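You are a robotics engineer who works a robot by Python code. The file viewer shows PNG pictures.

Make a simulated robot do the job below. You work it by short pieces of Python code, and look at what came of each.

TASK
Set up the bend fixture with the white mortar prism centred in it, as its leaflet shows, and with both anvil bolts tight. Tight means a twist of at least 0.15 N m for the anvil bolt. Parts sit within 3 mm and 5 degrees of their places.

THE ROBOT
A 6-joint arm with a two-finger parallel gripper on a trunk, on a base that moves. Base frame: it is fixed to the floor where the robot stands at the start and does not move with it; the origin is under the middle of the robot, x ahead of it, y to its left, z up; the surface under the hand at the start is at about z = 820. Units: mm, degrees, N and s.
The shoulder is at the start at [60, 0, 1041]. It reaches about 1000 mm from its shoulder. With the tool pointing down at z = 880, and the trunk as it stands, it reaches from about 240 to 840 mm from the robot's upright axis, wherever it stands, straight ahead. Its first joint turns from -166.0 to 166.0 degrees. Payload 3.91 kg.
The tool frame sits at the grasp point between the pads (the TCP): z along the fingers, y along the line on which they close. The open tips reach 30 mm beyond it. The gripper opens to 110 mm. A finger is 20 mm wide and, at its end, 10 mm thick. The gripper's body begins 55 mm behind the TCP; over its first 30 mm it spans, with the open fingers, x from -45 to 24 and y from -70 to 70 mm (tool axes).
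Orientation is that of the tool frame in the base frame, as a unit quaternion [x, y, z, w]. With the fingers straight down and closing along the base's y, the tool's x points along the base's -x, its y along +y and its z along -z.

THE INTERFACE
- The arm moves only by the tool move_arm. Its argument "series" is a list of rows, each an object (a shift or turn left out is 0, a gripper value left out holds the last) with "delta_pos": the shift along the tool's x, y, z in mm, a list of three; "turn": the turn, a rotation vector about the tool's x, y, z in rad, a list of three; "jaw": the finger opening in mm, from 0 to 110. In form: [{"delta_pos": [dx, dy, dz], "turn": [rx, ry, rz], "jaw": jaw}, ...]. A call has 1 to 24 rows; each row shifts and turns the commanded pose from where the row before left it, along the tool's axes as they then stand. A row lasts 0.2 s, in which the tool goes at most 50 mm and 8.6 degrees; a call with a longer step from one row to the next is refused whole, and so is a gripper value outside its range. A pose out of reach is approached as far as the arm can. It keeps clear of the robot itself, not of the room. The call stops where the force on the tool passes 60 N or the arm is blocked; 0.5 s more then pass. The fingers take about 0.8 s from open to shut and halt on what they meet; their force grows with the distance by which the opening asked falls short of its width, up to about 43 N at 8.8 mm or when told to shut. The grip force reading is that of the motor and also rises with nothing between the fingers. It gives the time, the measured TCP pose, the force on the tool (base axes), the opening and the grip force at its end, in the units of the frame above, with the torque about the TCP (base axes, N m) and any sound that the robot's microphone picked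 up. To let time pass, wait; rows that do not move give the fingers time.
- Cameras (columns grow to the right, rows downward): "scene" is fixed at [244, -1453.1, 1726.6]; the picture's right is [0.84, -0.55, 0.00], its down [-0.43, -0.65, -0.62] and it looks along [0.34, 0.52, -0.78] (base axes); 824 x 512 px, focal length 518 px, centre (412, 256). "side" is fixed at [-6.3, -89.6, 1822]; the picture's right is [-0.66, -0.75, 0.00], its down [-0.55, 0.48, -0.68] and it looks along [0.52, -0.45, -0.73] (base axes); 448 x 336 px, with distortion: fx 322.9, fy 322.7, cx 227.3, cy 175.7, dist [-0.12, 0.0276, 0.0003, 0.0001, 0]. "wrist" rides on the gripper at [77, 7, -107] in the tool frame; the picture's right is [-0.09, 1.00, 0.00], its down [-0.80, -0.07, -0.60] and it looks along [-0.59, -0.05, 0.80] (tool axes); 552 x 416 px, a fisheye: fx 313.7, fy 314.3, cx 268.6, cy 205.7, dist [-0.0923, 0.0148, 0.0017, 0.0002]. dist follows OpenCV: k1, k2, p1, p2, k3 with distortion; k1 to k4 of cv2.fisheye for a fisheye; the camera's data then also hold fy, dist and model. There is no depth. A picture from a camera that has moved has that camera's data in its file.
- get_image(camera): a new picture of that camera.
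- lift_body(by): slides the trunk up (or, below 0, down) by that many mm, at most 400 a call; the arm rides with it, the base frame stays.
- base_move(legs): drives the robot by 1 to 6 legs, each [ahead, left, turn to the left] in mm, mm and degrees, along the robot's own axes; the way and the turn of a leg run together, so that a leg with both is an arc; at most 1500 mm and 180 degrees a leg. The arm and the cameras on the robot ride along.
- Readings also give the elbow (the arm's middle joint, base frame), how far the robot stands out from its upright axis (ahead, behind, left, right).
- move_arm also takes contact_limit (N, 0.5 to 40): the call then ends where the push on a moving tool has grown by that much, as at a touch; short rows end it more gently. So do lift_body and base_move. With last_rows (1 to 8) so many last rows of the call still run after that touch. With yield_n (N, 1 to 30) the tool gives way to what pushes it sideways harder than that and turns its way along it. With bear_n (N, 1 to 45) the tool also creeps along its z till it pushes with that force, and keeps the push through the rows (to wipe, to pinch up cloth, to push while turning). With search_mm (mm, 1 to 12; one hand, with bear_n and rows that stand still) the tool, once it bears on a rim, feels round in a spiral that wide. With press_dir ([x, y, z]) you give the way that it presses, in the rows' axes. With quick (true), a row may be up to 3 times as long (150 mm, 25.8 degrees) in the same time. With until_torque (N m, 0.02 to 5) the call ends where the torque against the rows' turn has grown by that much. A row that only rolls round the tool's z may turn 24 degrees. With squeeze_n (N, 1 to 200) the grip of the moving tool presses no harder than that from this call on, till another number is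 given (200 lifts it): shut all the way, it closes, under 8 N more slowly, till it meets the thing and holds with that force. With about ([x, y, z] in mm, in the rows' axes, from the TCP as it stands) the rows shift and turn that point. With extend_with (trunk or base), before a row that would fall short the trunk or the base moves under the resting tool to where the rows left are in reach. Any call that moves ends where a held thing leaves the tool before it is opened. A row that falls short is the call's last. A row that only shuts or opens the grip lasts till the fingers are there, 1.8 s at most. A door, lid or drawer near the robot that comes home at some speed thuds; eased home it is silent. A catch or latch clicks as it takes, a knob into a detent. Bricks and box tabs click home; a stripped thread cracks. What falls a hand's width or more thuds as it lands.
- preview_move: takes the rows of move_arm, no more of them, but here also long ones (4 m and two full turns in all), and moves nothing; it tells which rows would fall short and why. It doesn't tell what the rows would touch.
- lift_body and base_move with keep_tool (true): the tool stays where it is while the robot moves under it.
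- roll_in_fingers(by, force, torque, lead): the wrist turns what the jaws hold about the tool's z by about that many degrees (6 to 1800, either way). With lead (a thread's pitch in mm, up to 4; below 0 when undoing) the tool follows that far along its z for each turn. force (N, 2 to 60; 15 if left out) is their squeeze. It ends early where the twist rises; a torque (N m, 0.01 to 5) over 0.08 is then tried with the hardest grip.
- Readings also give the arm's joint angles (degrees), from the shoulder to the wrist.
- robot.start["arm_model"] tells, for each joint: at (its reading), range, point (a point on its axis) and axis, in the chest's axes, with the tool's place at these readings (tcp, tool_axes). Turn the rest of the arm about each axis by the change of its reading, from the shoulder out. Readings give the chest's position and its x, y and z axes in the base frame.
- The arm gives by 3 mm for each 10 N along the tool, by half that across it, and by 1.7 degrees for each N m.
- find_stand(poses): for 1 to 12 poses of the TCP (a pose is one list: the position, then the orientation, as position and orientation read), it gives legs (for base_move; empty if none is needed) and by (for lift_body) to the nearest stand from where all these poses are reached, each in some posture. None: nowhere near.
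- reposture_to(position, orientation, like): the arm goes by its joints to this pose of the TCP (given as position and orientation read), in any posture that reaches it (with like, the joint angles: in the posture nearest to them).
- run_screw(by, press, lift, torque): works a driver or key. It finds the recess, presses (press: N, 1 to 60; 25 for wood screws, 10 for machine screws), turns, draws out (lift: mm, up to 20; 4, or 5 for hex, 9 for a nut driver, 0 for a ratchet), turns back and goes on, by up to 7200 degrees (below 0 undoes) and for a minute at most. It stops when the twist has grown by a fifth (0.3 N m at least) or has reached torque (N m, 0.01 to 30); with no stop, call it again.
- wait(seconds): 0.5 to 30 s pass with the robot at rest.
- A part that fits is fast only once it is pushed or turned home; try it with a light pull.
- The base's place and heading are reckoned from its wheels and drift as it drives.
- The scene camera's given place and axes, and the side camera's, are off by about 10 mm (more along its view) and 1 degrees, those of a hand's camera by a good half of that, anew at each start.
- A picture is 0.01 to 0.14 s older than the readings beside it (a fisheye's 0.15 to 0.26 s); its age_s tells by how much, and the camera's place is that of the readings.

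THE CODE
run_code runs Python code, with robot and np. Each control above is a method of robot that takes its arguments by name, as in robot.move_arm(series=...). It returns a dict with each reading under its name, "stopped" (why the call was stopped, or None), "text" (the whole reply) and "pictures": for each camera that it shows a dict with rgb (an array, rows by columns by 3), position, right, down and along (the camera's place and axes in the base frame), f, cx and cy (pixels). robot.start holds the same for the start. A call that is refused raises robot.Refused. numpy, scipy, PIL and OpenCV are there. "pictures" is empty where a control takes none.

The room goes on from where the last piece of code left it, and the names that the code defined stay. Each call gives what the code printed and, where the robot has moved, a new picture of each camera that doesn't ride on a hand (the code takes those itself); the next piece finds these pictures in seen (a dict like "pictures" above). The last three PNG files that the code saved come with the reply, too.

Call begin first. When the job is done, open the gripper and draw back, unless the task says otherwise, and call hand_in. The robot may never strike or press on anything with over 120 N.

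Request:
begin()

```text
The code runs in /workdir/runs/start0.
time: 0.0
position: [509.2, 18.9, 1037.9]
orientation: [0.0, 1.0, 0.0, 0.0]
contact_force: [-0.1, 0.3, -0.1]
wrist_torque: [0.01, 0.02, 0.01]
finger_gap: 109.6
grasp_force: 0.2
joint angles: [-10.7, 26.1, 0.0, 90.6, 0.0, 63.3, 10.7]
elbow: [203.5, 23.4, 1449.0]
trunk travel left (down, up): [-456.0, 84.0]
robot x, y, heading: [-0.1, 1.9, -0.0]
stands out: [554.0, 280.0, 280.0, 280.0]
chest position: [0.8, 0.1, 1041.1]
chest axes: [[1.0, 0.0, -0.0009], [0.0, 1.0, -0.0002], [0.0009, 0.0002, 1.0]]
at 0 s; pictures: scene, side
```

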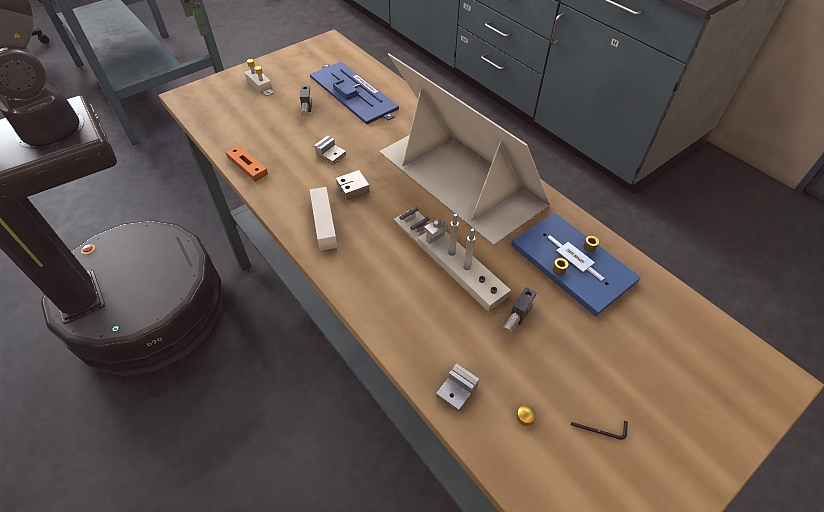

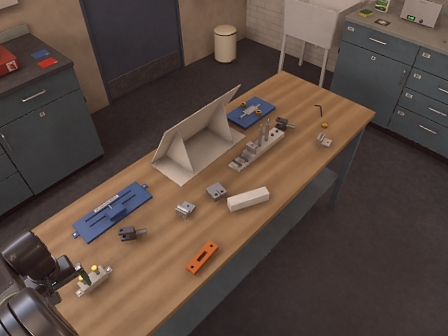

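```python
from PIL import Image
import json
print(robot.start.keys())
print({k:v for k,v in robot.start.items() if k not in('pictures',)})
for c,p in robot.start['pictures'].items():
    print(c,{k:v for k,v in p.items() if k!='rgb'})
r=robot.get_image(camera='wrist')
print(r['text'])
print({k:v for k,v in r['pictures']['wrist'].items() if k!='rgb'})
Image.fromarray(r['pictures']['wrist']['rgb']).resize((1104,832),Image.LANCZOS).save('w.png')
Image.fromarray(robot.start['pictures']['scene']['rgb']).crop((180,20,700,460)).resize((1560,1320),Image.LANCZOS).save('s.png')
```

```text
dict_keys(['stopped', 'text', 'time', 'position', 'orientation', 'contact_force', 'wrist_torque', 'finger_gap', 'grasp_force', 'joint angles', 'elbow', 'trunk travel left (down, up)', 'robot x, y, heading', 'stands out', 'chest position', 'chest axes', 'pictures', 'arm_model'])
{'stopped': None, 'text': 'time: 0.0\nposition: [509.2, 18.9, 1037.9]\norientation: [0.0, 1.0, 0.0, 0.0]\ncontact_force: [-0.1, 0.3, -0.1]\nwrist_torque: [0.01, 0.02, 0.01]\nfinger_gap: 109.6\ngrasp_force: 0.2\njoint angles: [-10.7, 26.1, 0.0, 90.6, 0.0, 63.3, 10.7]\nelbow: [203.5, 23.4, 1449.0]\ntrunk travel left (down, up): [-456.0, 84.0]\nrobot x, y, heading: [-0.1, 1.9, -0.0]\nstands out: [554.0, 280.0, 280.0, 280.0]\nchest position: [0.8, 0.1, 1041.1]\nchest axes: [[1.0, 0.0, -0.0009], [0.0, 1.0, -0.0002], [0.0009, 0.0002, 1.0]]', 'time': 0.0, 'position': [509.2, 18.9, 1037.9], 'orientation': [0.0, 1.0, 0.0, 0.0], 'contact_force': [-0.1, 0.3, -0.1], 'wrist_torque': [0.01, 0.02, 0.01], 'finger_gap': 109.6, 'grasp_force': 0.2, 'joint angles': [-10.7, 26.1, 0.0, 90.6, 0.0, 63.3, 10.7], 'elbow': [203.5, 23.4, 1449.0], 'trunk travel left (down, up)': [-456.0, 84.0], 'robot x, y, heading': [-0.1, 1.9, -0.0], 'stands out':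 [554.0, 280.0, 280.0, 280.0], 'chest position': [0.8, 0.1, 1041.1], 'chest axes': [[1.0, 0.0, -0.0009], [0.0, 1.0, -0.0002], [0.0009, 0.0002, 1.0]], 'arm_model': {'at': [-10.69, 26.08, 0.0, 90.61, 0.0, 63.31, 10.69], 'range': [[-164.0, 164.0], [-84.0, 118.0], [0.0, 0.0], [2.0, 152.0], [-164.0, 164.0], [-115.0, 115.0], [-172.0, 172.0]], 'point': [[59.2, -0.1, -179.8], [59.1, -0.2, 0.2], [114.7, 10.3, 116.1], [200.3, 26.5, 408.5], [279.5, 41.5, 312.2], [506.6, 18.1, 202.4], [506.7, 18.1, 132.4]], 'axis': [[0.0009, 0.0002, -1.0], [-0.1856, 0.9826, 0.0], [0.0, 0.0, 0.0], [-0.1856, 0.9826, 0.0], [0.8784, 0.1659, -0.4483], [-0.1856, 0.9826, 0.0], [0.0009, 0.0001, -1.0]], 'slides': [False, False, False, False, False, False, False], 'tcp': [506.8, 18.1, -2.6], 'tool_axes': [[-1.0, 0.0, -0.0009], [0.0, 1.0, 0.0001], [0.0009, 0.0001, -1.0]]}}
scene {'position': array([  244. , -1453.1,  1726.6]), 'right': array([ 0.8359, -0.5489,  0.    ]), 'down': array([-0.4289, -0.6532, -0.624 ]), 'along': array([ 0.3425,  0.5216, -0.7814]), 'f': 518.4, 'cx': 412.0, 'cy': 256.0, 'age_s': 0.091}
wrist {'position': array([ 430.4,   24.2, 1144. ]), 'right': array([0.0864, 0.9962, 0.0011]), 'down': array([ 0.8013, -0.0702,  0.5942]), 'along': array([ 0.5919, -0.0505, -0.8043]), 'f': 313.7, 'cx': 268.6, 'cy': 205.7, 'fy': 314.3, 'dist': array([-0.0923,  0.0148,  0.0017,  0.0002]), 'model': 'fisheye', 'age_s': 0.204}
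side {'position': array([  -6.3,  -89.6, 1822. ]), 'right': array([-0.6565, -0.7543,  0.    ]), 'down': array([-0.5497,  0.4784, -0.6848]), 'along': array([ 0.5166, -0.4496, -0.7287]), 'f': 322.9, 'cx': 227.3, 'cy': 175.7, 'fy': 322.7, 'dist': array([-1.20e-01,  2.76e-02,  3.00e-04,  1.00e-04,  0.00e+00]), 'model': 'radial', 'age_s': 0.102}
taken
{'position': array([ 430.4,   24.2, 1144. ]), 'right': array([0.0864, 0.9962, 0.0011]), 'down': array([ 0.8013, -0.0702,  0.5942]), 'along': array([ 0.5919, -0.0505, -0.8043]), 'f': 313.7, 'cx': 268.6, 'cy': 205.7, 'fy': 314.3, 'dist': array([-0.0923,  0.0148,  0.0017,  0.0002]), 'model': 'fisheye', 'age_s': 0.204}
at 0 s; pictures: w.png, s.png
```

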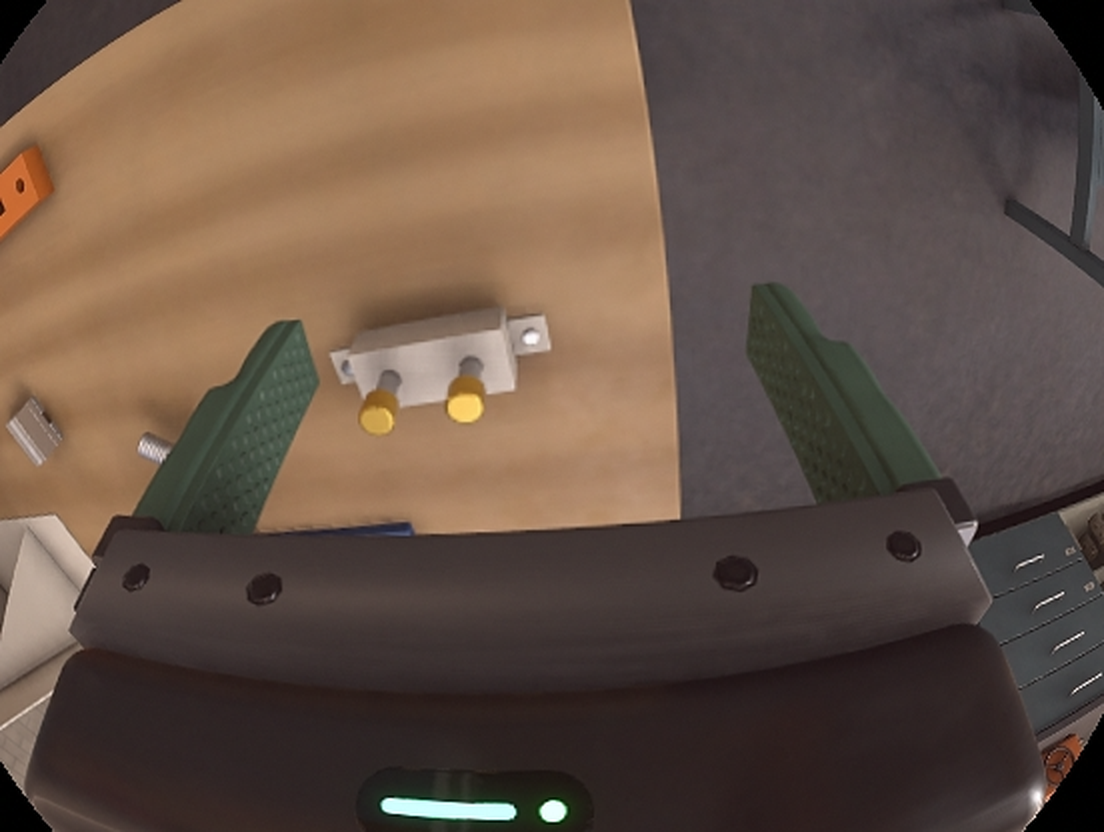

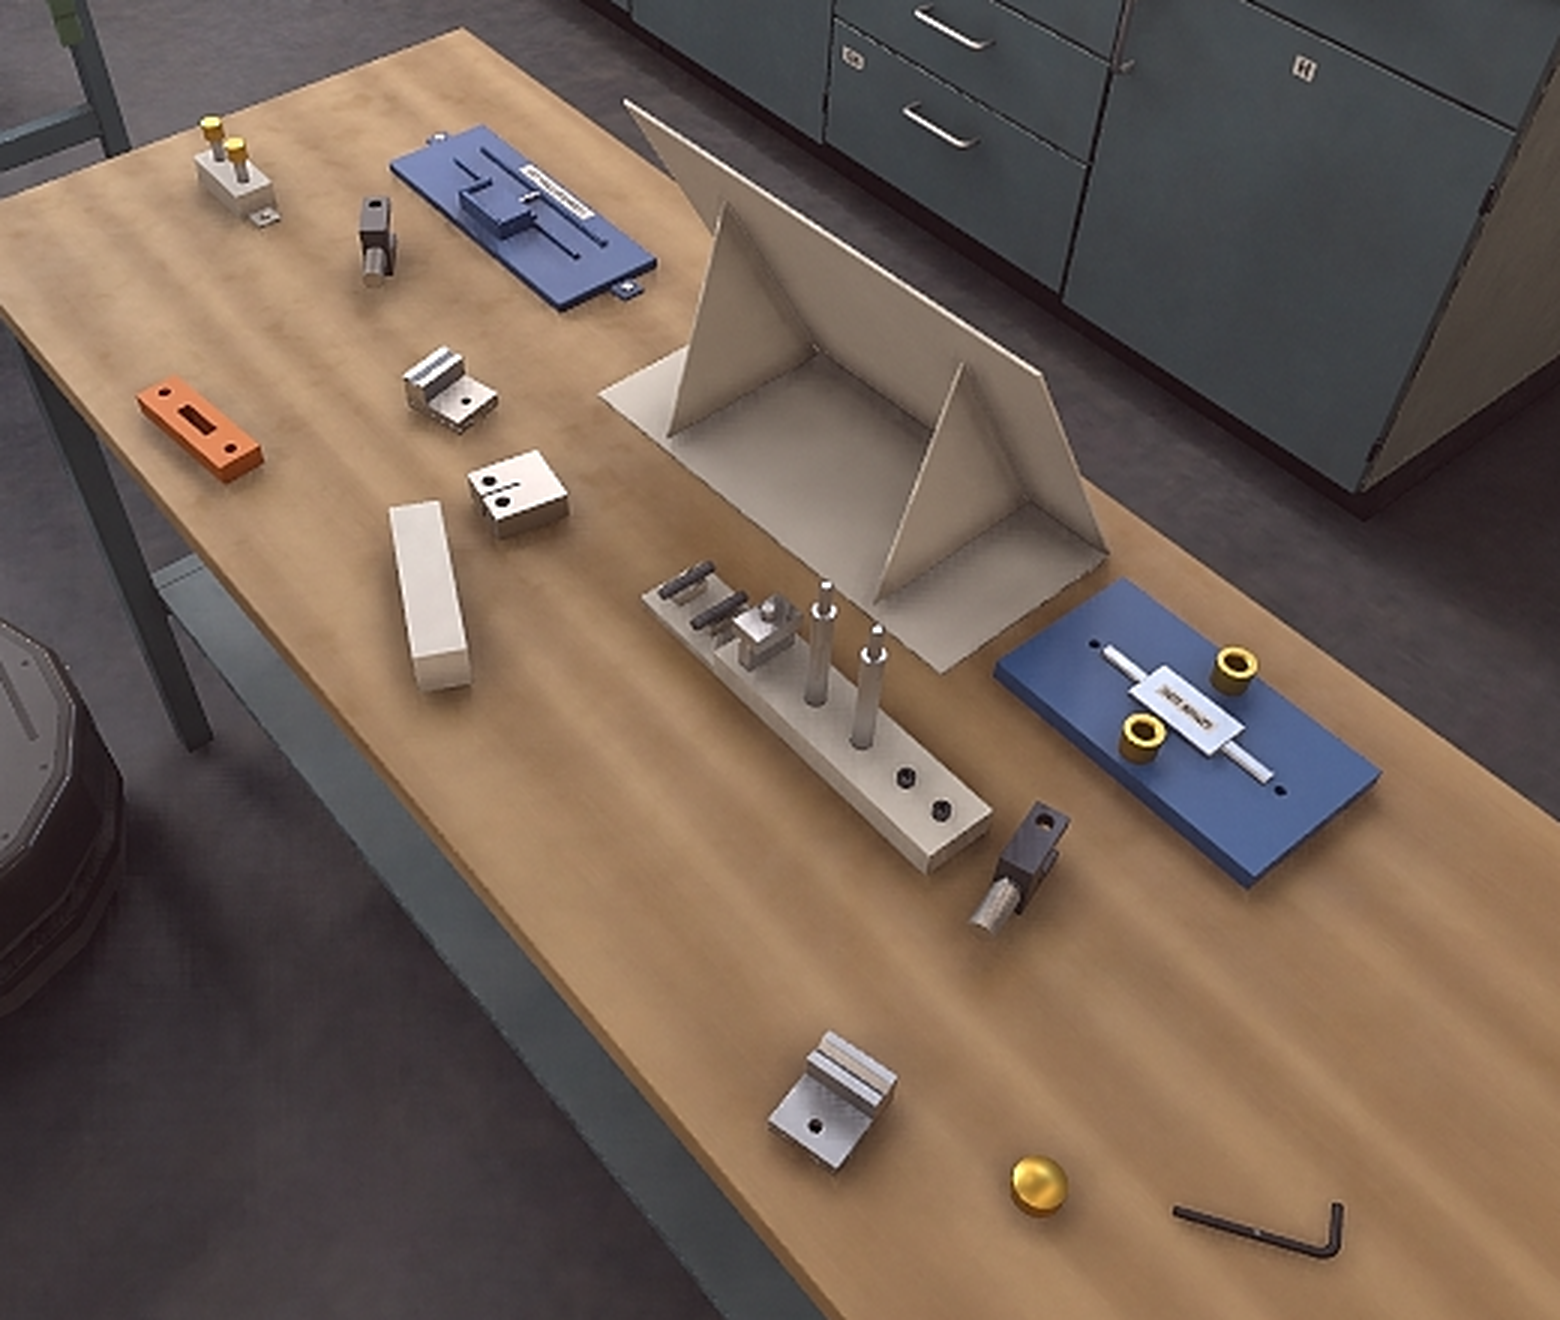

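```python
import cv2, time
from scipy.spatial.transform import Rotation as Rot
np.set_printoptions(precision=2,suppress=True,linewidth=150)
def ray(p,u,v):
    f=p['f'];fy=p.get('fy',f)
    K=np.array([[f,0,p['cx']],[0,fy,p['cy']],[0,0,1.]])
    pt=np.array([[[u,v]]],float)
    if p.get('model')=='fisheye':
        x,y=cv2.fisheye.undistortPoints(pt,K,np.array(p['dist'],float))[0,0]
    elif p.get('model')=='radial':
        x,y=cv2.undistortPoints(pt,K,np.array(p['dist'],float))[0,0]
    else:
        x,y=(u-p['cx'])/f,(v-p['cy'])/fy
    d=x*np.array(p['right'])+y*np.array(p['down'])+np.array(p['along'])
    return d/np.linalg.norm(d)
def onz(p,u,v,z=820):
    d=ray(p,u,v);o=np.array(p['position'])
    return o+d*(z-o[2])/d[2]
def proj(p,X):
    X=np.atleast_2d(np.array(X,float))-np.array(p['position'])
    c=np.stack([X@p['right'],X@p['down'],X@p['along']],1)
    f=p['f'];fy=p.get('fy',f)
    if p.get('model')=='fisheye':
        r=np.hypot(c[:,0],c[:,1]);th=np.arctan2(r,c[:,2]);k=p['dist']
        td=th*(1+k[0]*th**2+k[1]*th**4+k[2]*th**6+k[3]*th**8)
        s=td/np.maximum(r,1e-9)
        return np.stack([f*s*c[:,0]+p['cx'],fy*s*c[:,1]+p['cy']],1)
    x=c[:,0]/c[:,2];y=c[:,1]/c[:,2]
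    if p.get('model')=='radial':
        k=p['dist'];r2=x*x+y*y;s=1+k[0]*r2+k[1]*r2**2+k[4]*r2**3
        x,y=x*s+2*k[2]*x*y+k[3]*(r2+2*x*x),y*s+k[2]*(r2+2*y*y)+2*k[3]*x*y
    return np.stack([f*x+p['cx'],fy*y+p['cy']],1)
def tri(obs):
    A=np.zeros((3,3));b=np.zeros(3)
    for p,u,v in obs:
        d=ray(p,u,v);M=np.eye(3)-np.outer(d,d);A+=M;b+=M@np.array(p['position'])
    X=np.linalg.solve(A,b)
    return X
S0=robot.start['pictures']['scene'];D0=robot.start['pictures']['side']
for n,(u,v) in dict(c1=(160,97),c2=(334,30),c3=(823,385),near=(500,511),bolts=(259,84),bluegauge=(354,92),orange=(247,165),anv1=(331,153),blk=(353,187),prism=(323,222),rack0=(395,222),rack1=(490,310),base=(576,265),anv2=(457,390),ball=(526,417),key=(600,432),st1=(380,151),st2=(494,243),st3=(549,204)).items():
    print(n,onz(S0,u,v))
print(tri([(S0,388,53),(D0,153,152)]),tri([(S0,527,145),(D0,241,85)]))
Image.fromarray(D0['rgb']).crop((60,60,380,310)).resize((1600,1250),Image.LANCZOS).save('s.png')
```

```text
c1 [348.04  66.23 820.  ]
c2 [962.55 129.13 820.  ]
c3 [ 1113.64 -1526.78   820.  ]
near [  471.76 -1363.87   820.  ]
bolts [619.82 -31.98 820.  ]
bluegauge [ 841.16 -227.22  820.  ]
orange [ 448.75 -358.79  820.  ]
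anv1 [ 653.72 -436.55  820.  ]
blk [ 639.24 -581.98  820.  ]
prism [ 522.08 -646.65  820.  ]
rack0 [ 664.22 -739.99  820.  ]
rack1 [  697.72 -1055.75   820.  ]
base [  930.04 -1067.9    820.  ]
anv2 [  536.55 -1159.67   820.  ]
ball [  609.46 -1269.     820.  ]
key [  700.41 -1361.12   820.  ]
st1 [ 766.88 -501.14  820.  ]
st2 [ 818.77 -918.96  820.  ]
st3 [1008.86 -895.55  820.  ]
[ 825.62 -448.56 1044.85] [ 857.3  -922.86 1096.39]
at 0 s; pictures: s.png
```

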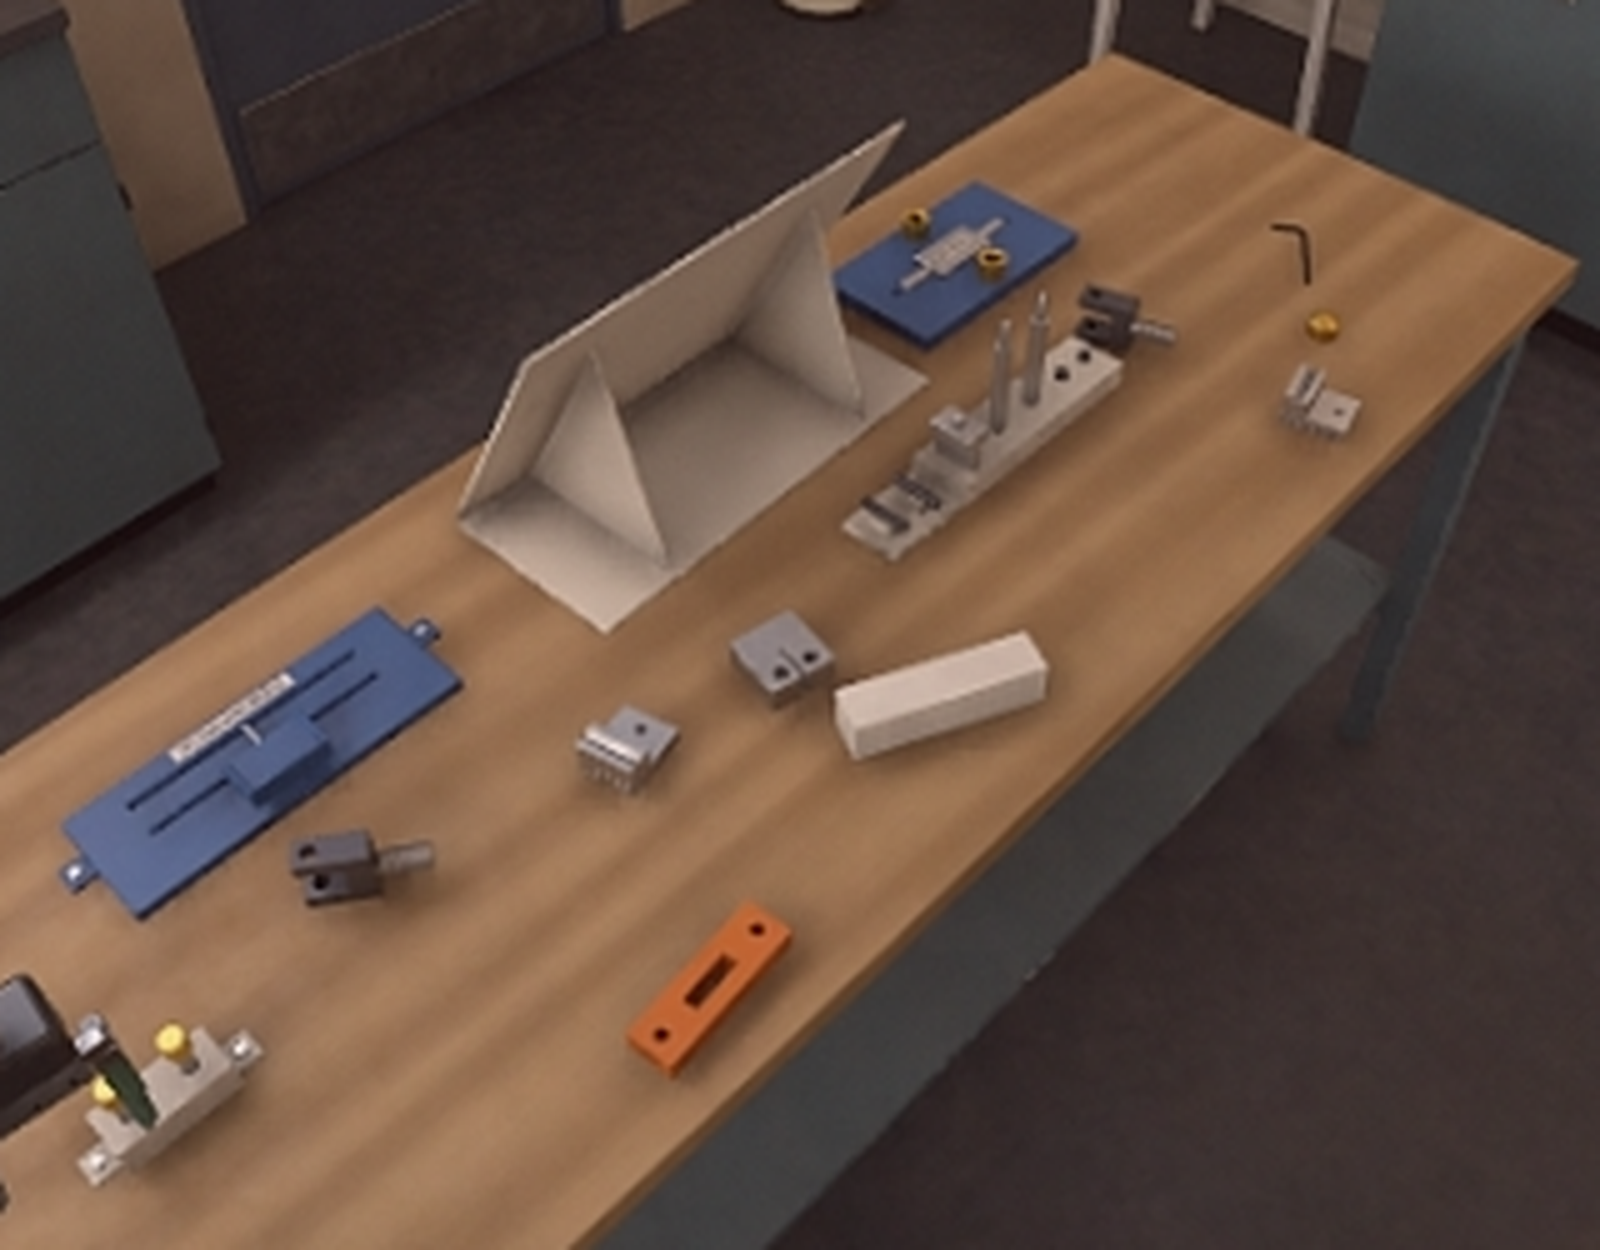

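```python
for u,v in [(635,190),(533,120),(390,24),(715,140),(823,195)]:
    print('cab',onz(S0,u,v,0))
for u,v in [(103,155),(0,212),(110,103),(200,62),(225,62),(372,125),(447,160)]:
    print('side floor',onz(D0,u,v,0))
print('leg',onz(S0,246,268,0), 'cart',onz(S0,131,141,0),onz(S0,222,72,0))
print('table far corners',onz(D0,282,71),onz(D0,375,112))
r=robot.lift_body(by=80);print(r['text'])
r=robot.base_move(legs=[[0,0,5],[0,-700,0]]);print(r['text'])
```

```text
cab [2105.22 -546.35    0.  ]
cab [2061.25  125.77    0.  ]
cab [1959.7  1425.67    0.  ]
cab [2738.1  -519.71    0.  ]
cab [ 2818.61 -1054.89     0.  ]
side floor [2151.64 -582.62    0.  ]
side floor [2112.55  298.06    0.  ]
side floor [2825.13 -981.98    0.  ]
side floor [ 2895.04 -2185.33     0.  ]
side floor [ 2698.48 -2407.4      0.  ]
side floor [  887.07 -2666.86     0.  ]
side floor [  183.95 -2762.95     0.  ]
leg [384.81  27.05  -0.  ] cart [ 202.5  1135.66    0.  ] [ 824.86 1490.64    0.  ]
table far corners [ 1159.23 -1558.83   820.  ] [  536.08 -1624.18   820.  ]
time: 1.5
position: [508.9, 18.7, 1116.5]
orientation: [0.0, 1.0, 0.0, 0.0]
contact_force: [-0.3, 0.2, 0.1]
wrist_torque: [0.01, 0.02, -0.01]
finger_gap: 109.6
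grasp_force: 0.1
joint angles: [-10.8, 26.2, 0.0, 90.7, 0.0, 63.3, 10.8]
elbow: [200.5, 25.6, 1530.4]
trunk travel left (down, up): [-536.0, 4.0]
robot x, y, heading: [-0.1, 1.9, -0.0]
stands out: [554.0, 280.0, 280.0, 280.0]
chest position: [1.0, 0.8, 1119.8]
chest axes: [[1.0, 0.0, -0.0009], [0.0, 1.0, -0.0002], [0.0009, 0.0002, 1.0]]
time: 5.9
position: [569.6, -609.3, 1117.1]
orientation: [-0.054, 0.999, 0.0, -0.001]
contact_force: [0.0, 0.5, 0.7]
wrist_torque: [0.01, 0.01, 0.03]
finger_gap: 109.6
grasp_force: 0.0
joint angles: [-10.7, 26.2, 0.0, 90.5, 0.0, 63.3, 10.7]
elbow: [265.9, -635.2, 1530.6]
trunk travel left (down, up): [-537.0, 3.0]
robot x, y, heading: [66.8, -683.0, 6.3]
stands out: [554.0, 280.0, 280.0, 280.0]
chest position: [67.9, -684.2, 1121.3]
chest axes: [[0.9941, 0.1089, -0.0009], [-0.1089, 0.9941, -0.0004], [0.0008, 0.0005, 1.0]]
at 6 s; pictures: scene, side
```

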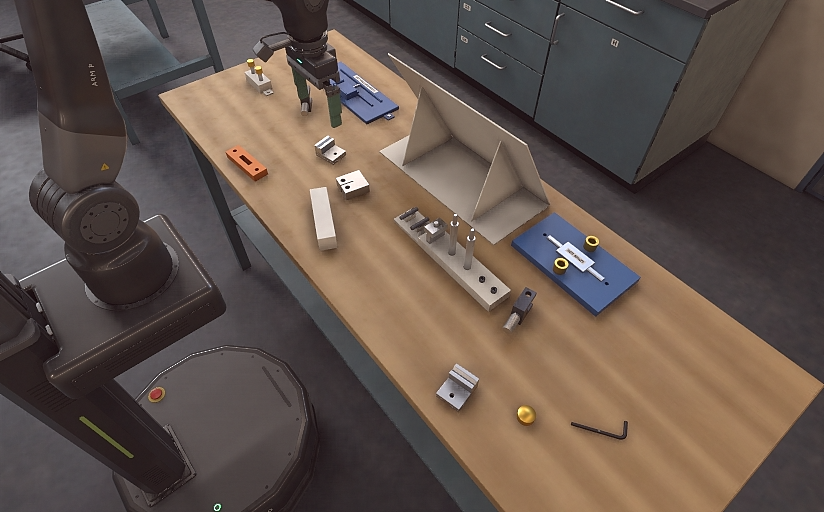

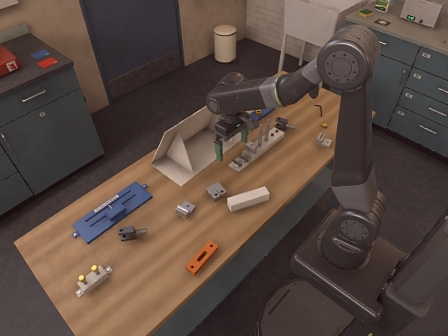

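```python
ST={'r':r}
def upd(r):
    ST['r']=r;return r
def pose(r=None):
    r=r or ST['r']
    return np.array(r['position'],float),Rot.from_quat(r['orientation'])
def down(yaw=0,pitch=0):
    # yaw about base z; pitch>0 tilts the fingers toward the tool's +x (camera side)
    return Rot.from_euler('z',yaw,degrees=True)*Rot.from_quat([0,1,0,0])*Rot.from_euler('y',pitch,degrees=True)
def rows_to(p0,R0,p1,R1,step=40,ang=7.5,jaw=None,n=None):
    dv=(R0.inv()*R1).as_rotvec();dp=np.array(p1,float)-p0
    if n is None:n=int(max(1,np.ceil(np.linalg.norm(dp)/step),np.ceil(np.degrees(np.linalg.norm(dv))/ang)))
    rows=[];R=R0
    for i in range(n):
        row={'delta_pos':[float(x) for x in R.inv().apply(dp/n)],'turn':[float(x) for x in dv/n]}
        if jaw is not None:row['jaw']=float(jaw)
        rows.append(row);R=R*Rot.from_rotvec(dv/n)
    return rows
def brief(r):
    p,R=pose(r);z=R.apply([0,0,1]);x=R.apply([-1,0,0])
    print('pos',p,'yaw %.1f'%np.degrees(np.arctan2(x[1],x[0])),'z',z,'F',r['contact_force'],'T',r['wrist_torque'],'gap',r['finger_gap'],'gf',r['grasp_force'],'J',r['joint angles'],'STOP:' if r['stopped'] else '',r['stopped'] or '')
p0,R0=pose()
print(pose(r))
for P,yaw,pit in [((1000,-650,1180),180,0),((1050,-650,1180),180,-20),((1100,-650,1150),180,-30),((1000,-650,1250),180,0)]:
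    for sg in (1,-1):
        Rm=down(6+sg*90)
        rows=rows_to(p0,R0,p0+[0,0,100],Rm,n=1)+rows_to(p0+[0,0,100],Rm,P,down(yaw+6,pit),n=1)
        print(P,pit,sg,robot.preview_move(series=rows)['text'])
```

```text
(array([ 569.6, -609.3, 1117.1]), Rotation.from_matrix(array([[-0.99, -0.11, -0.  ],
                            [-0.11,  0.99, -0.  ],
                            [ 0.  ,  0.  , -1.  ]])))
(1000, -650, 1180) 0 1 would fall short: row 2 (row 2: joint 3 at its end (1 is at the shoulder); short by 134.0 mm and 28.0 degrees; no clear posture reaches the last pose from here; it does with the base 212.0 mm ahead and -212.0 to the left; with extend_with the robot looks for a place from which the rows are in reach)
(1000, -650, 1180) 0 -1 would fall short: row 2 (row 2: joint 3 at its end (1 is at the shoulder); short by 134.0 mm and 28.0 degrees; no clear posture reaches the last pose from here; it does with the base 212.0 mm ahead and -212.0 to the left; with extend_with the robot looks for a place from which the rows are in reach)
(1050, -650, 1180) -20 1 would fall short: row 2 (row 2: joint 5 at its end (1 is at the shoulder); short by 241.0 mm and 46.0 degrees; no clear posture reaches the last pose from here; it does with the base 424.0 mm ahead and -424.0 to the left; with extend_with the robot looks for a place from which the rows are in reach)
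(1050, -650, 1180) -20 -1 would fall short: row 2 (row 2: joint 5 at its end (1 is at the shoulder); short by 238.0 mm and 45.0 degrees; no clear posture reaches the last pose from here; it does with the base 424.0 mm ahead and -424.0 to the left; with extend_with the robot looks for a place from which the rows are in reach)
(1100, -650, 1150) -30 1 would fall short: row 2 (row 2: joint 5 at its end (1 is at the shoulder); short by 302.0 mm and 53.0 degrees; no clear posture reaches the last pose from here; with extend_with the robot looks for a place from which the rows are in reach)
(1100, -650, 1150) -30 -1 would fall short: row 2 (row 2: joint 5 at its end (1 is at the shoulder); short by 299.0 mm and 52.0 degrees; no clear posture reaches the last pose from here; with extend_with the robot looks for a place from which the rows are in reach)
(1000, -650, 1250) 0 1 would fall short: row 2 (row 2: joint 3, 5 at its end (1 is at the shoulder); short by 154.0 mm and 32.0 degrees; no clear posture reaches the last pose from here; it does with the base 318.0 mm ahead and -318.0 to the left; with extend_with the robot looks for a place from which the rows are in reach)
(1000, -650, 1250) 0 -1 would fall short: row 2 (row 2: joint 3, 5 at its end (1 is at the shoulder); short by 154.0 mm and 32.0 degrees; no clear posture reaches the last pose from here; it does with the base 318.0 mm ahead and -318.0 to the left; with extend_with the robot looks for a place from which the rows are in reach)
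at 6 s; pictures: scene, side
```

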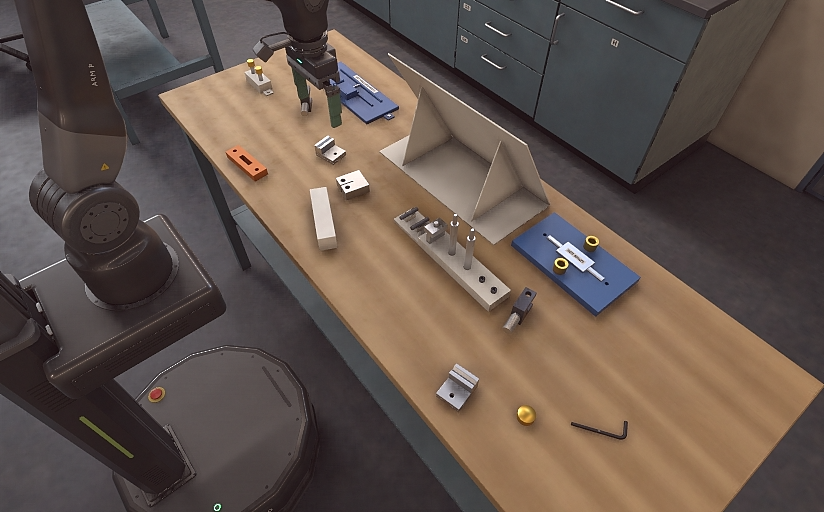

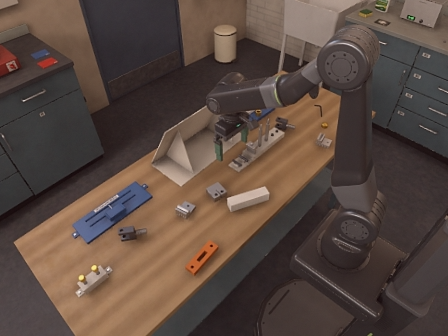

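```python
def mv(rows,**kw):
    out=None
    for i in range(0,len(rows),24):
        out=upd(robot.move_arm(series=rows[i:i+24],**kw))
        if out['stopped']:break
    return out
def goto(P,R=None,step=40,ang=7.5,jaw=None,fix=0,quiet=False,**kw):
    p0,R0=pose()
    if R is None:R=R0
    r=mv(rows_to(p0,R0,P,R,step,ang,jaw),**kw)
    for k in range(fix):
        p0,R0=pose()
        if r['stopped'] or (np.linalg.norm(p0-P)<0.3 and (R0.inv()*R).magnitude()<0.004):break
        r=mv(rows_to(p0,R0,P,R,step,ang,jaw),**kw)
    if not quiet:brief(r)
    return r
PIC={}
def shot(name,cam='wrist',s=2,crop=None,save=True):
    p=robot.get_image(camera=cam)['pictures'][cam];p=dict(p);p['tcp']=pose();PIC[name]=p
    if save:show(name,s,crop)
    return p
def show(name,s=2,crop=None,fn=None):
    im=Image.fromarray(PIC[name]['rgb'])
    if crop:im=im.crop(crop)
    im.resize((int(im.width*s),int(im.height*s)),Image.BICUBIC).save((fn or name)+'.png')
goto([560,-560,1020],down(6));robot.wait(seconds=0.5);shot('a1')
goto([600,-800,1050],down(6));robot.wait(seconds=0.5);shot('a2')
goto([620,-960,1050],down(6));robot.wait(seconds=0.5);shot('a3')
```

```text
pos [ 558.2 -566.5 1019.7] yaw 6.2 z [-0. -0. -1.] F [0.5, 0.1, 0.6] T [0.02, -0.01, -0.02] gap 109.6 gf 0.1 J [-16.5, 35.0, 0.0, 96.7, 0.0, 48.3, 16.5]  
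pos [ 601.2 -794.3 1048.9] yaw 5.7 z [ 0.  0. -1.] F [0.1, -0.4, 0.2] T [-0.01, 0.03, 0.05] gap 109.6 gf 0.1 J [12.4, 36.1, 0.0, 87.9, 0.0, 55.7, -12.0]  
pos [ 618.8 -961.8 1047.9] yaw 6.4 z [-0. -0. -1.] F [-0.5, 0.3, -0.6] T [0.02, 0.02, 0.0] gap 109.6 gf 0.1 J [29.5, 44.5, 0.0, 72.9, -0.1, 62.7, -29.6]
at 13 s; pictures: scene, side, a1.png, a2.png, a3.png
```

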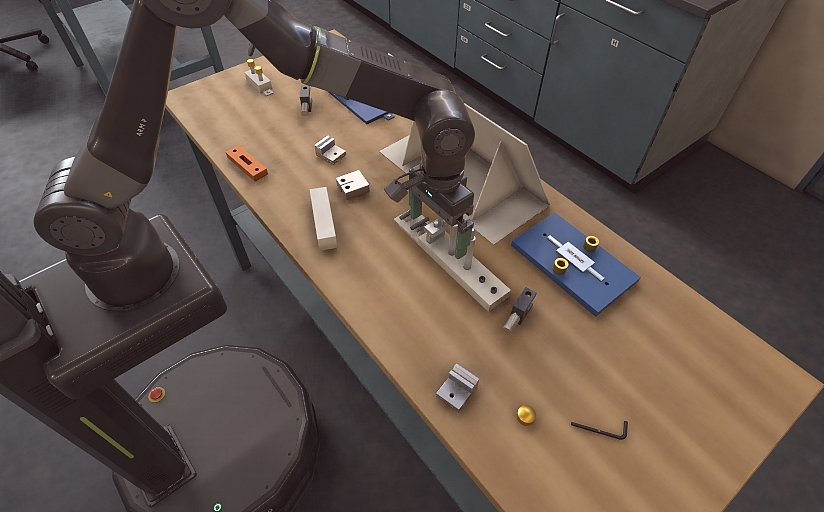

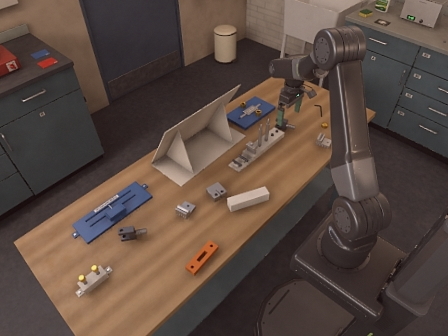

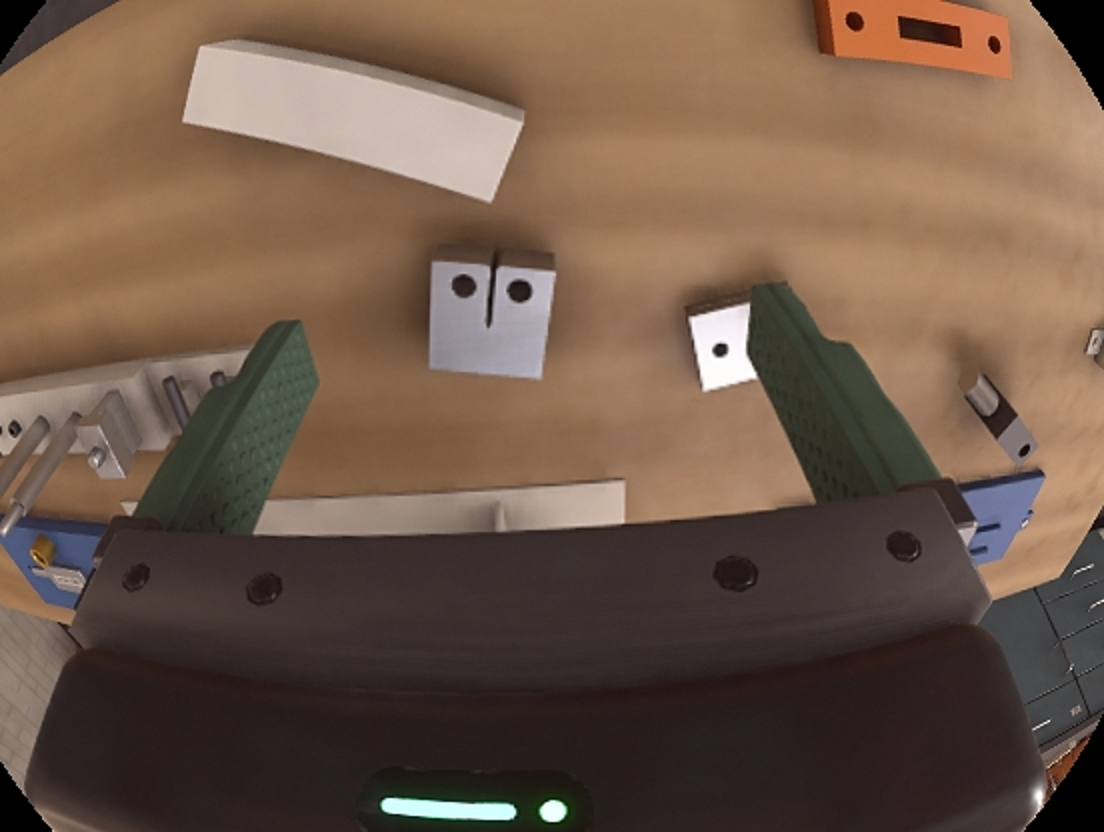

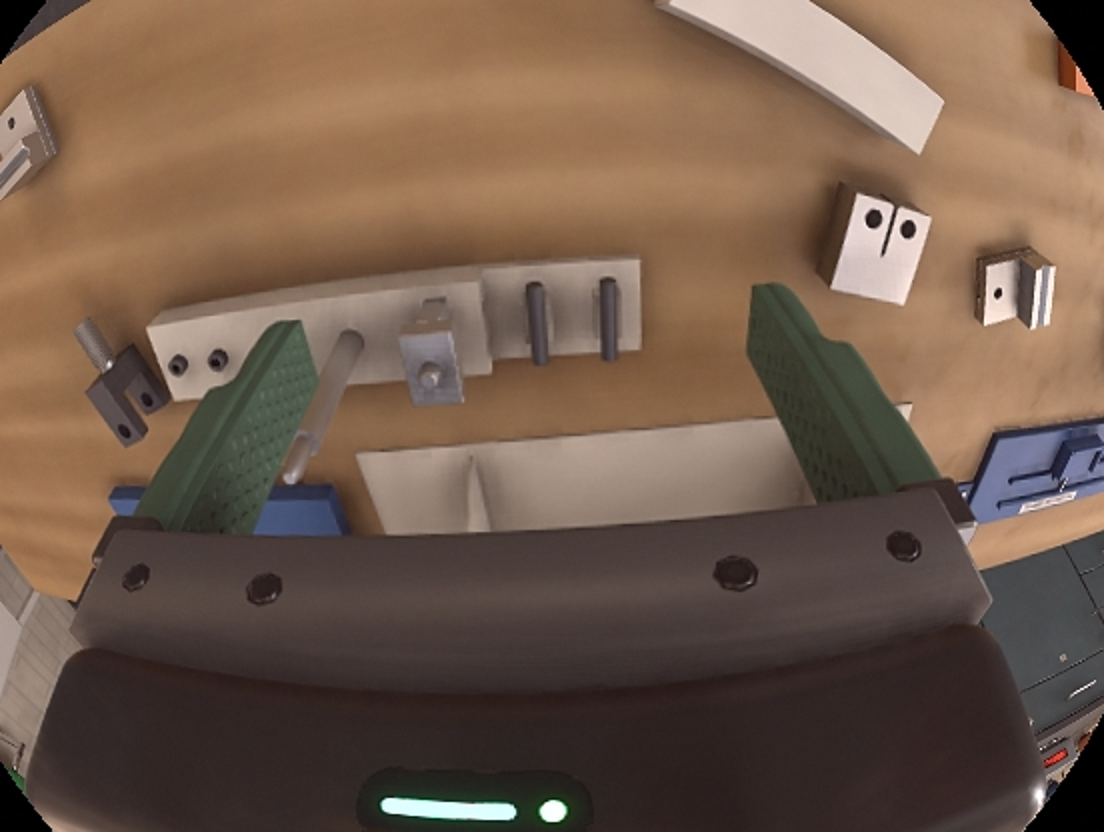

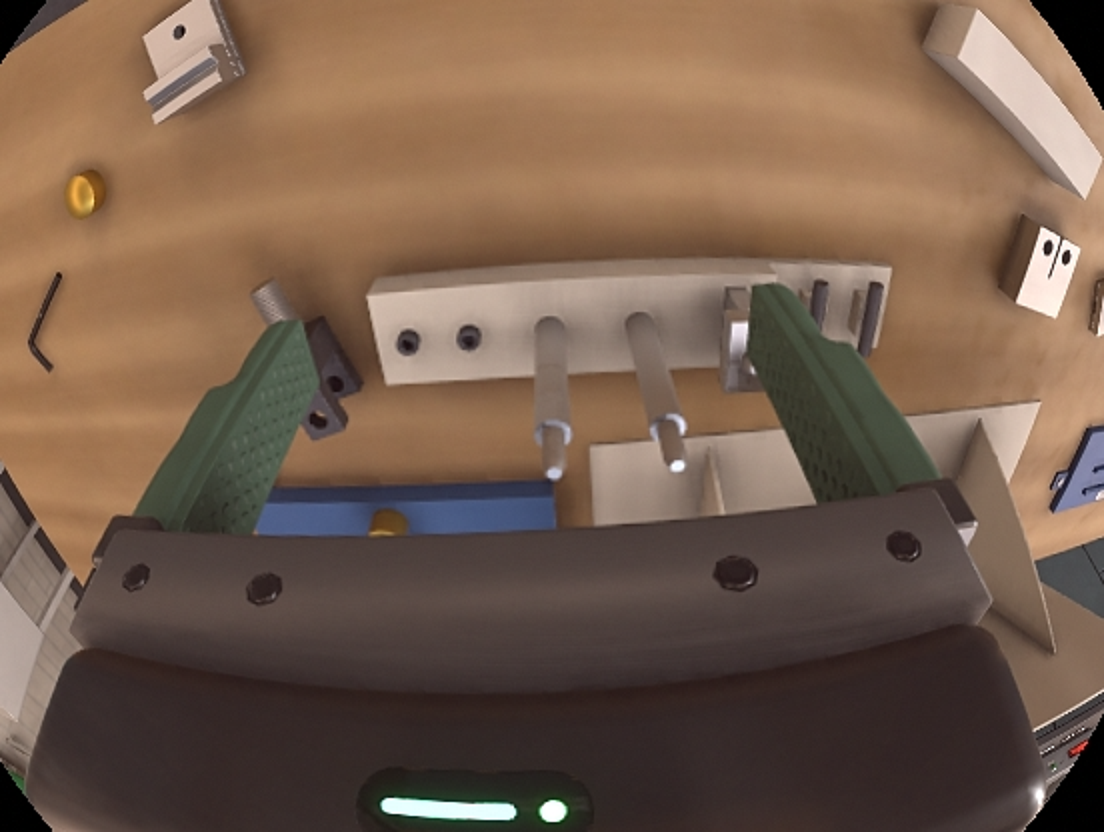

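```python
def base():
    return np.array(ST['r']['robot x, y, heading'],float)
def drive(x,y,h=None,**kw):
    b=base();a=np.radians(b[2]);d=np.array([x,y])-b[:2]
    ah=d@[np.cos(a),np.sin(a)];lf=d@[-np.sin(a),np.cos(a)]
    n=int(np.ceil(np.hypot(ah,lf)/1400)) or 1
    legs=[[float(ah/n),float(lf/n),0]]*n if np.hypot(ah,lf)>3 else []
    if h is not None:
        t=(h-b[2]+180)%360-180
        if abs(t)>0.5:legs=legs+[[0,0,float(t)]]
    r=upd(robot.base_move(legs=legs,**kw))
    r2=upd(robot.wait(seconds=0.5))
    print('base',r['robot x, y, heading'],r2['robot x, y, heading'],r['stopped'])
    return r
upd(robot.wait(seconds=0.5));print(ST['r']['text'])
goto([480,-650,1180],down(6))
drive(120,-1600)
p,R=pose()
goto(p+[0,0,30],down(-40,-30));robot.wait(seconds=0.5);shot('f1')
```

```text
time: 13.4
position: [618.7, -961.6, 1047.9]
orientation: [-0.055, 0.998, -0.001, -0.001]
contact_force: [0.1, 0.6, 0.5]
mean force: [-0.01, -0.16, -0.08]
wrist_torque: [0.0, -0.02, 0.0]
finger_gap: 109.6
grasp_force: 0.1
joint angles: [29.5, 44.5, 0.0, 73.0, -0.2, 62.6, -29.5]
elbow: [367.0, -783.6, 1459.9]
trunk travel left (down, up): [-537.0, 3.0]
robot x, y, heading: [66.8, -683.0, 6.3]
stands out: [606.0, 280.0, 280.0, 405.0]
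chest position: [68.4, -685.4, 1122.4]
chest axes: [[0.9941, 0.1089, -0.0012], [-0.1089, 0.9941, 0.0011], [0.0013, -0.001, 1.0]]
pos [ 480.3 -647.6 1185.8] yaw 5.8 z [ 0.  0. -1.] F [0.3, 0.2, 0.8] T [0.03, 0.0, -0.01] gap 109.6 gf 0.0 J [-9.2, 9.6, 0.0, 99.1, 0.0, 71.0, 9.7]  
base [123.0, -1579.3, 6.6] [122.9, -1579.3, 6.6] None
pos [  534.1 -1537.2  1215.7] yaw -40.1 z [ 0.39 -0.32 -0.86] F [1.1, 0.4, -1.1] T [0.01, -0.01, 0.02] gap 109.6 gf 0.1 J [-24.0, 1.8, 0.0, 112.4, -33.3, 59.5, 86.3]
at 24 s; pictures: scene, side, f1.png
```

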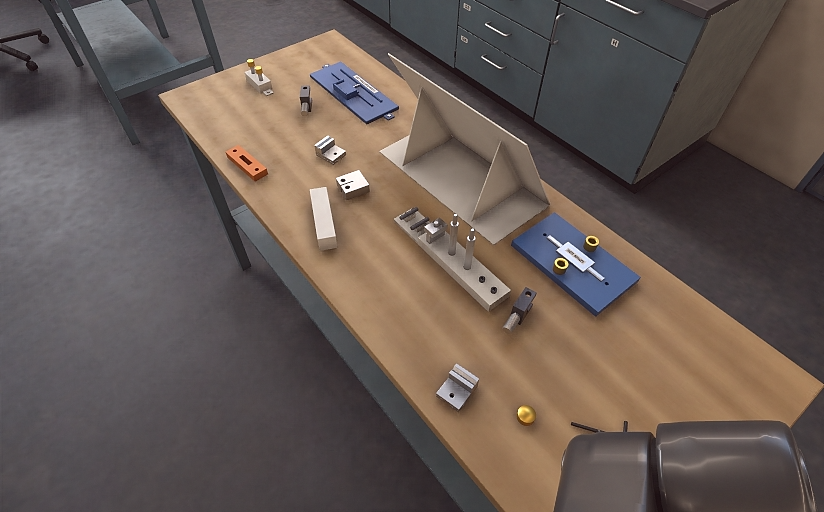

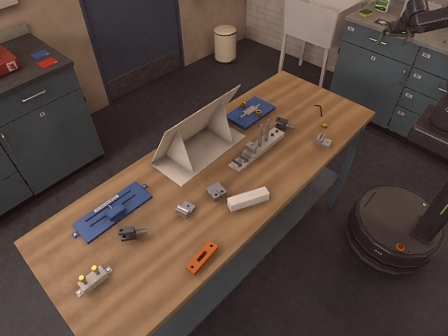

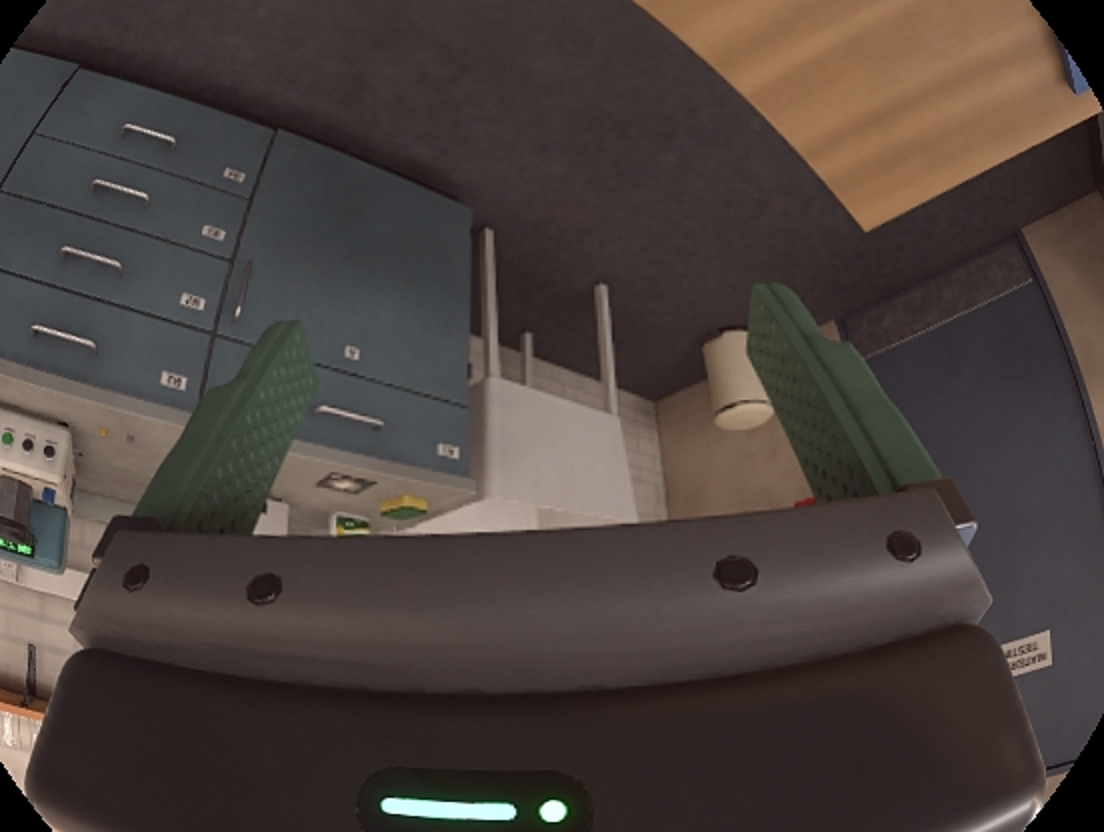

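```python
p=PIC['f1']
for u,v,z in [(0,23,100),(137,64,100),(236,105,100),(243,114,0),(300,142,0),(433,116,820),(318,0,820),(365,165,0),(510,118,0)]:
    print(onz(p,u,v,z))
p0,R=pose()
goto(p0-[30,0,0],down(6))
drive(200,-2100)
drive(1580,-1980)
```

```text
[ -204.33 -2577.97   100.  ]
[  674.19 -2497.59   100.  ]
[ 1280.04 -2440.06   100.  ]
[ 1440.75 -2560.58     0.  ]
[ 1944.08 -2517.88     0.  ]
[ 1116.97 -1503.64   820.  ]
[  680.31 -1544.46   820.  ]
[ 2595.92 -2336.25     0.  ]
[2823.92 -924.82    0.  ]
pos [  504.8 -1536.4  1214.2] yaw 6.0 z [-0.  0. -1.] F [0.1, -0.5, -0.1] T [-0.04, 0.03, 0.02] gap 109.6 gf 0.1 J [-10.7, 3.9, 0.0, 99.8, 0.3, 76.2, 11.3]  
base [203.5, -2102.2, 6.6] [203.5, -2102.2, 6.6] None
base [1566.4, -1931.2, 10.1] [1566.2, -1931.2, 10.1] None
at 38 s; pictures: scene, side
```

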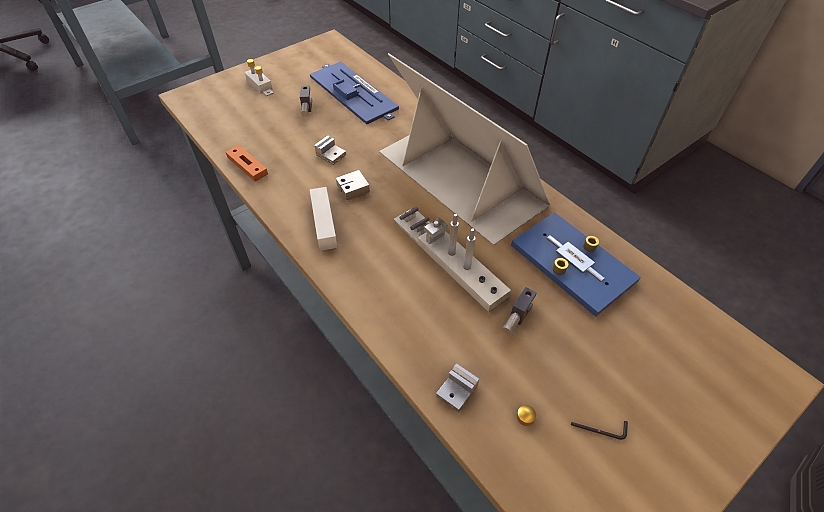

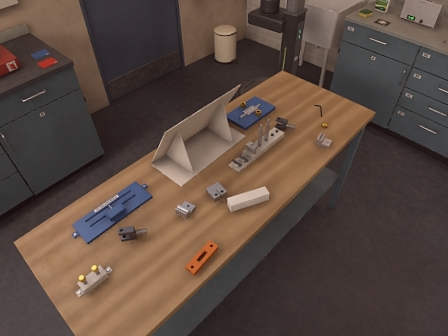

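```python
drive(1566,-1931,97)
drive(1560,-1250,185)
robot.wait(seconds=0.5);shot('f2')
brief(ST['r'])
```

```text
base [1562.7, -1932.5, 101.3] [1562.7, -1932.5, 101.2] None
base [1580.3, -1267.7, -176.4] [1580.3, -1267.7, -176.4] None
pos [ 1195.6 -1284.9  1216. ] yaw -177.5 z [ 0. -0. -1.] F [0.5, -0.6, 0.7] T [-0.02, 0.0, 0.02] gap 109.6 gf 0.1 J [-10.7, 3.9, 0.0, 99.8, 0.2, 76.2, 11.4]
at 50 s; pictures: scene, side, f2.png
```

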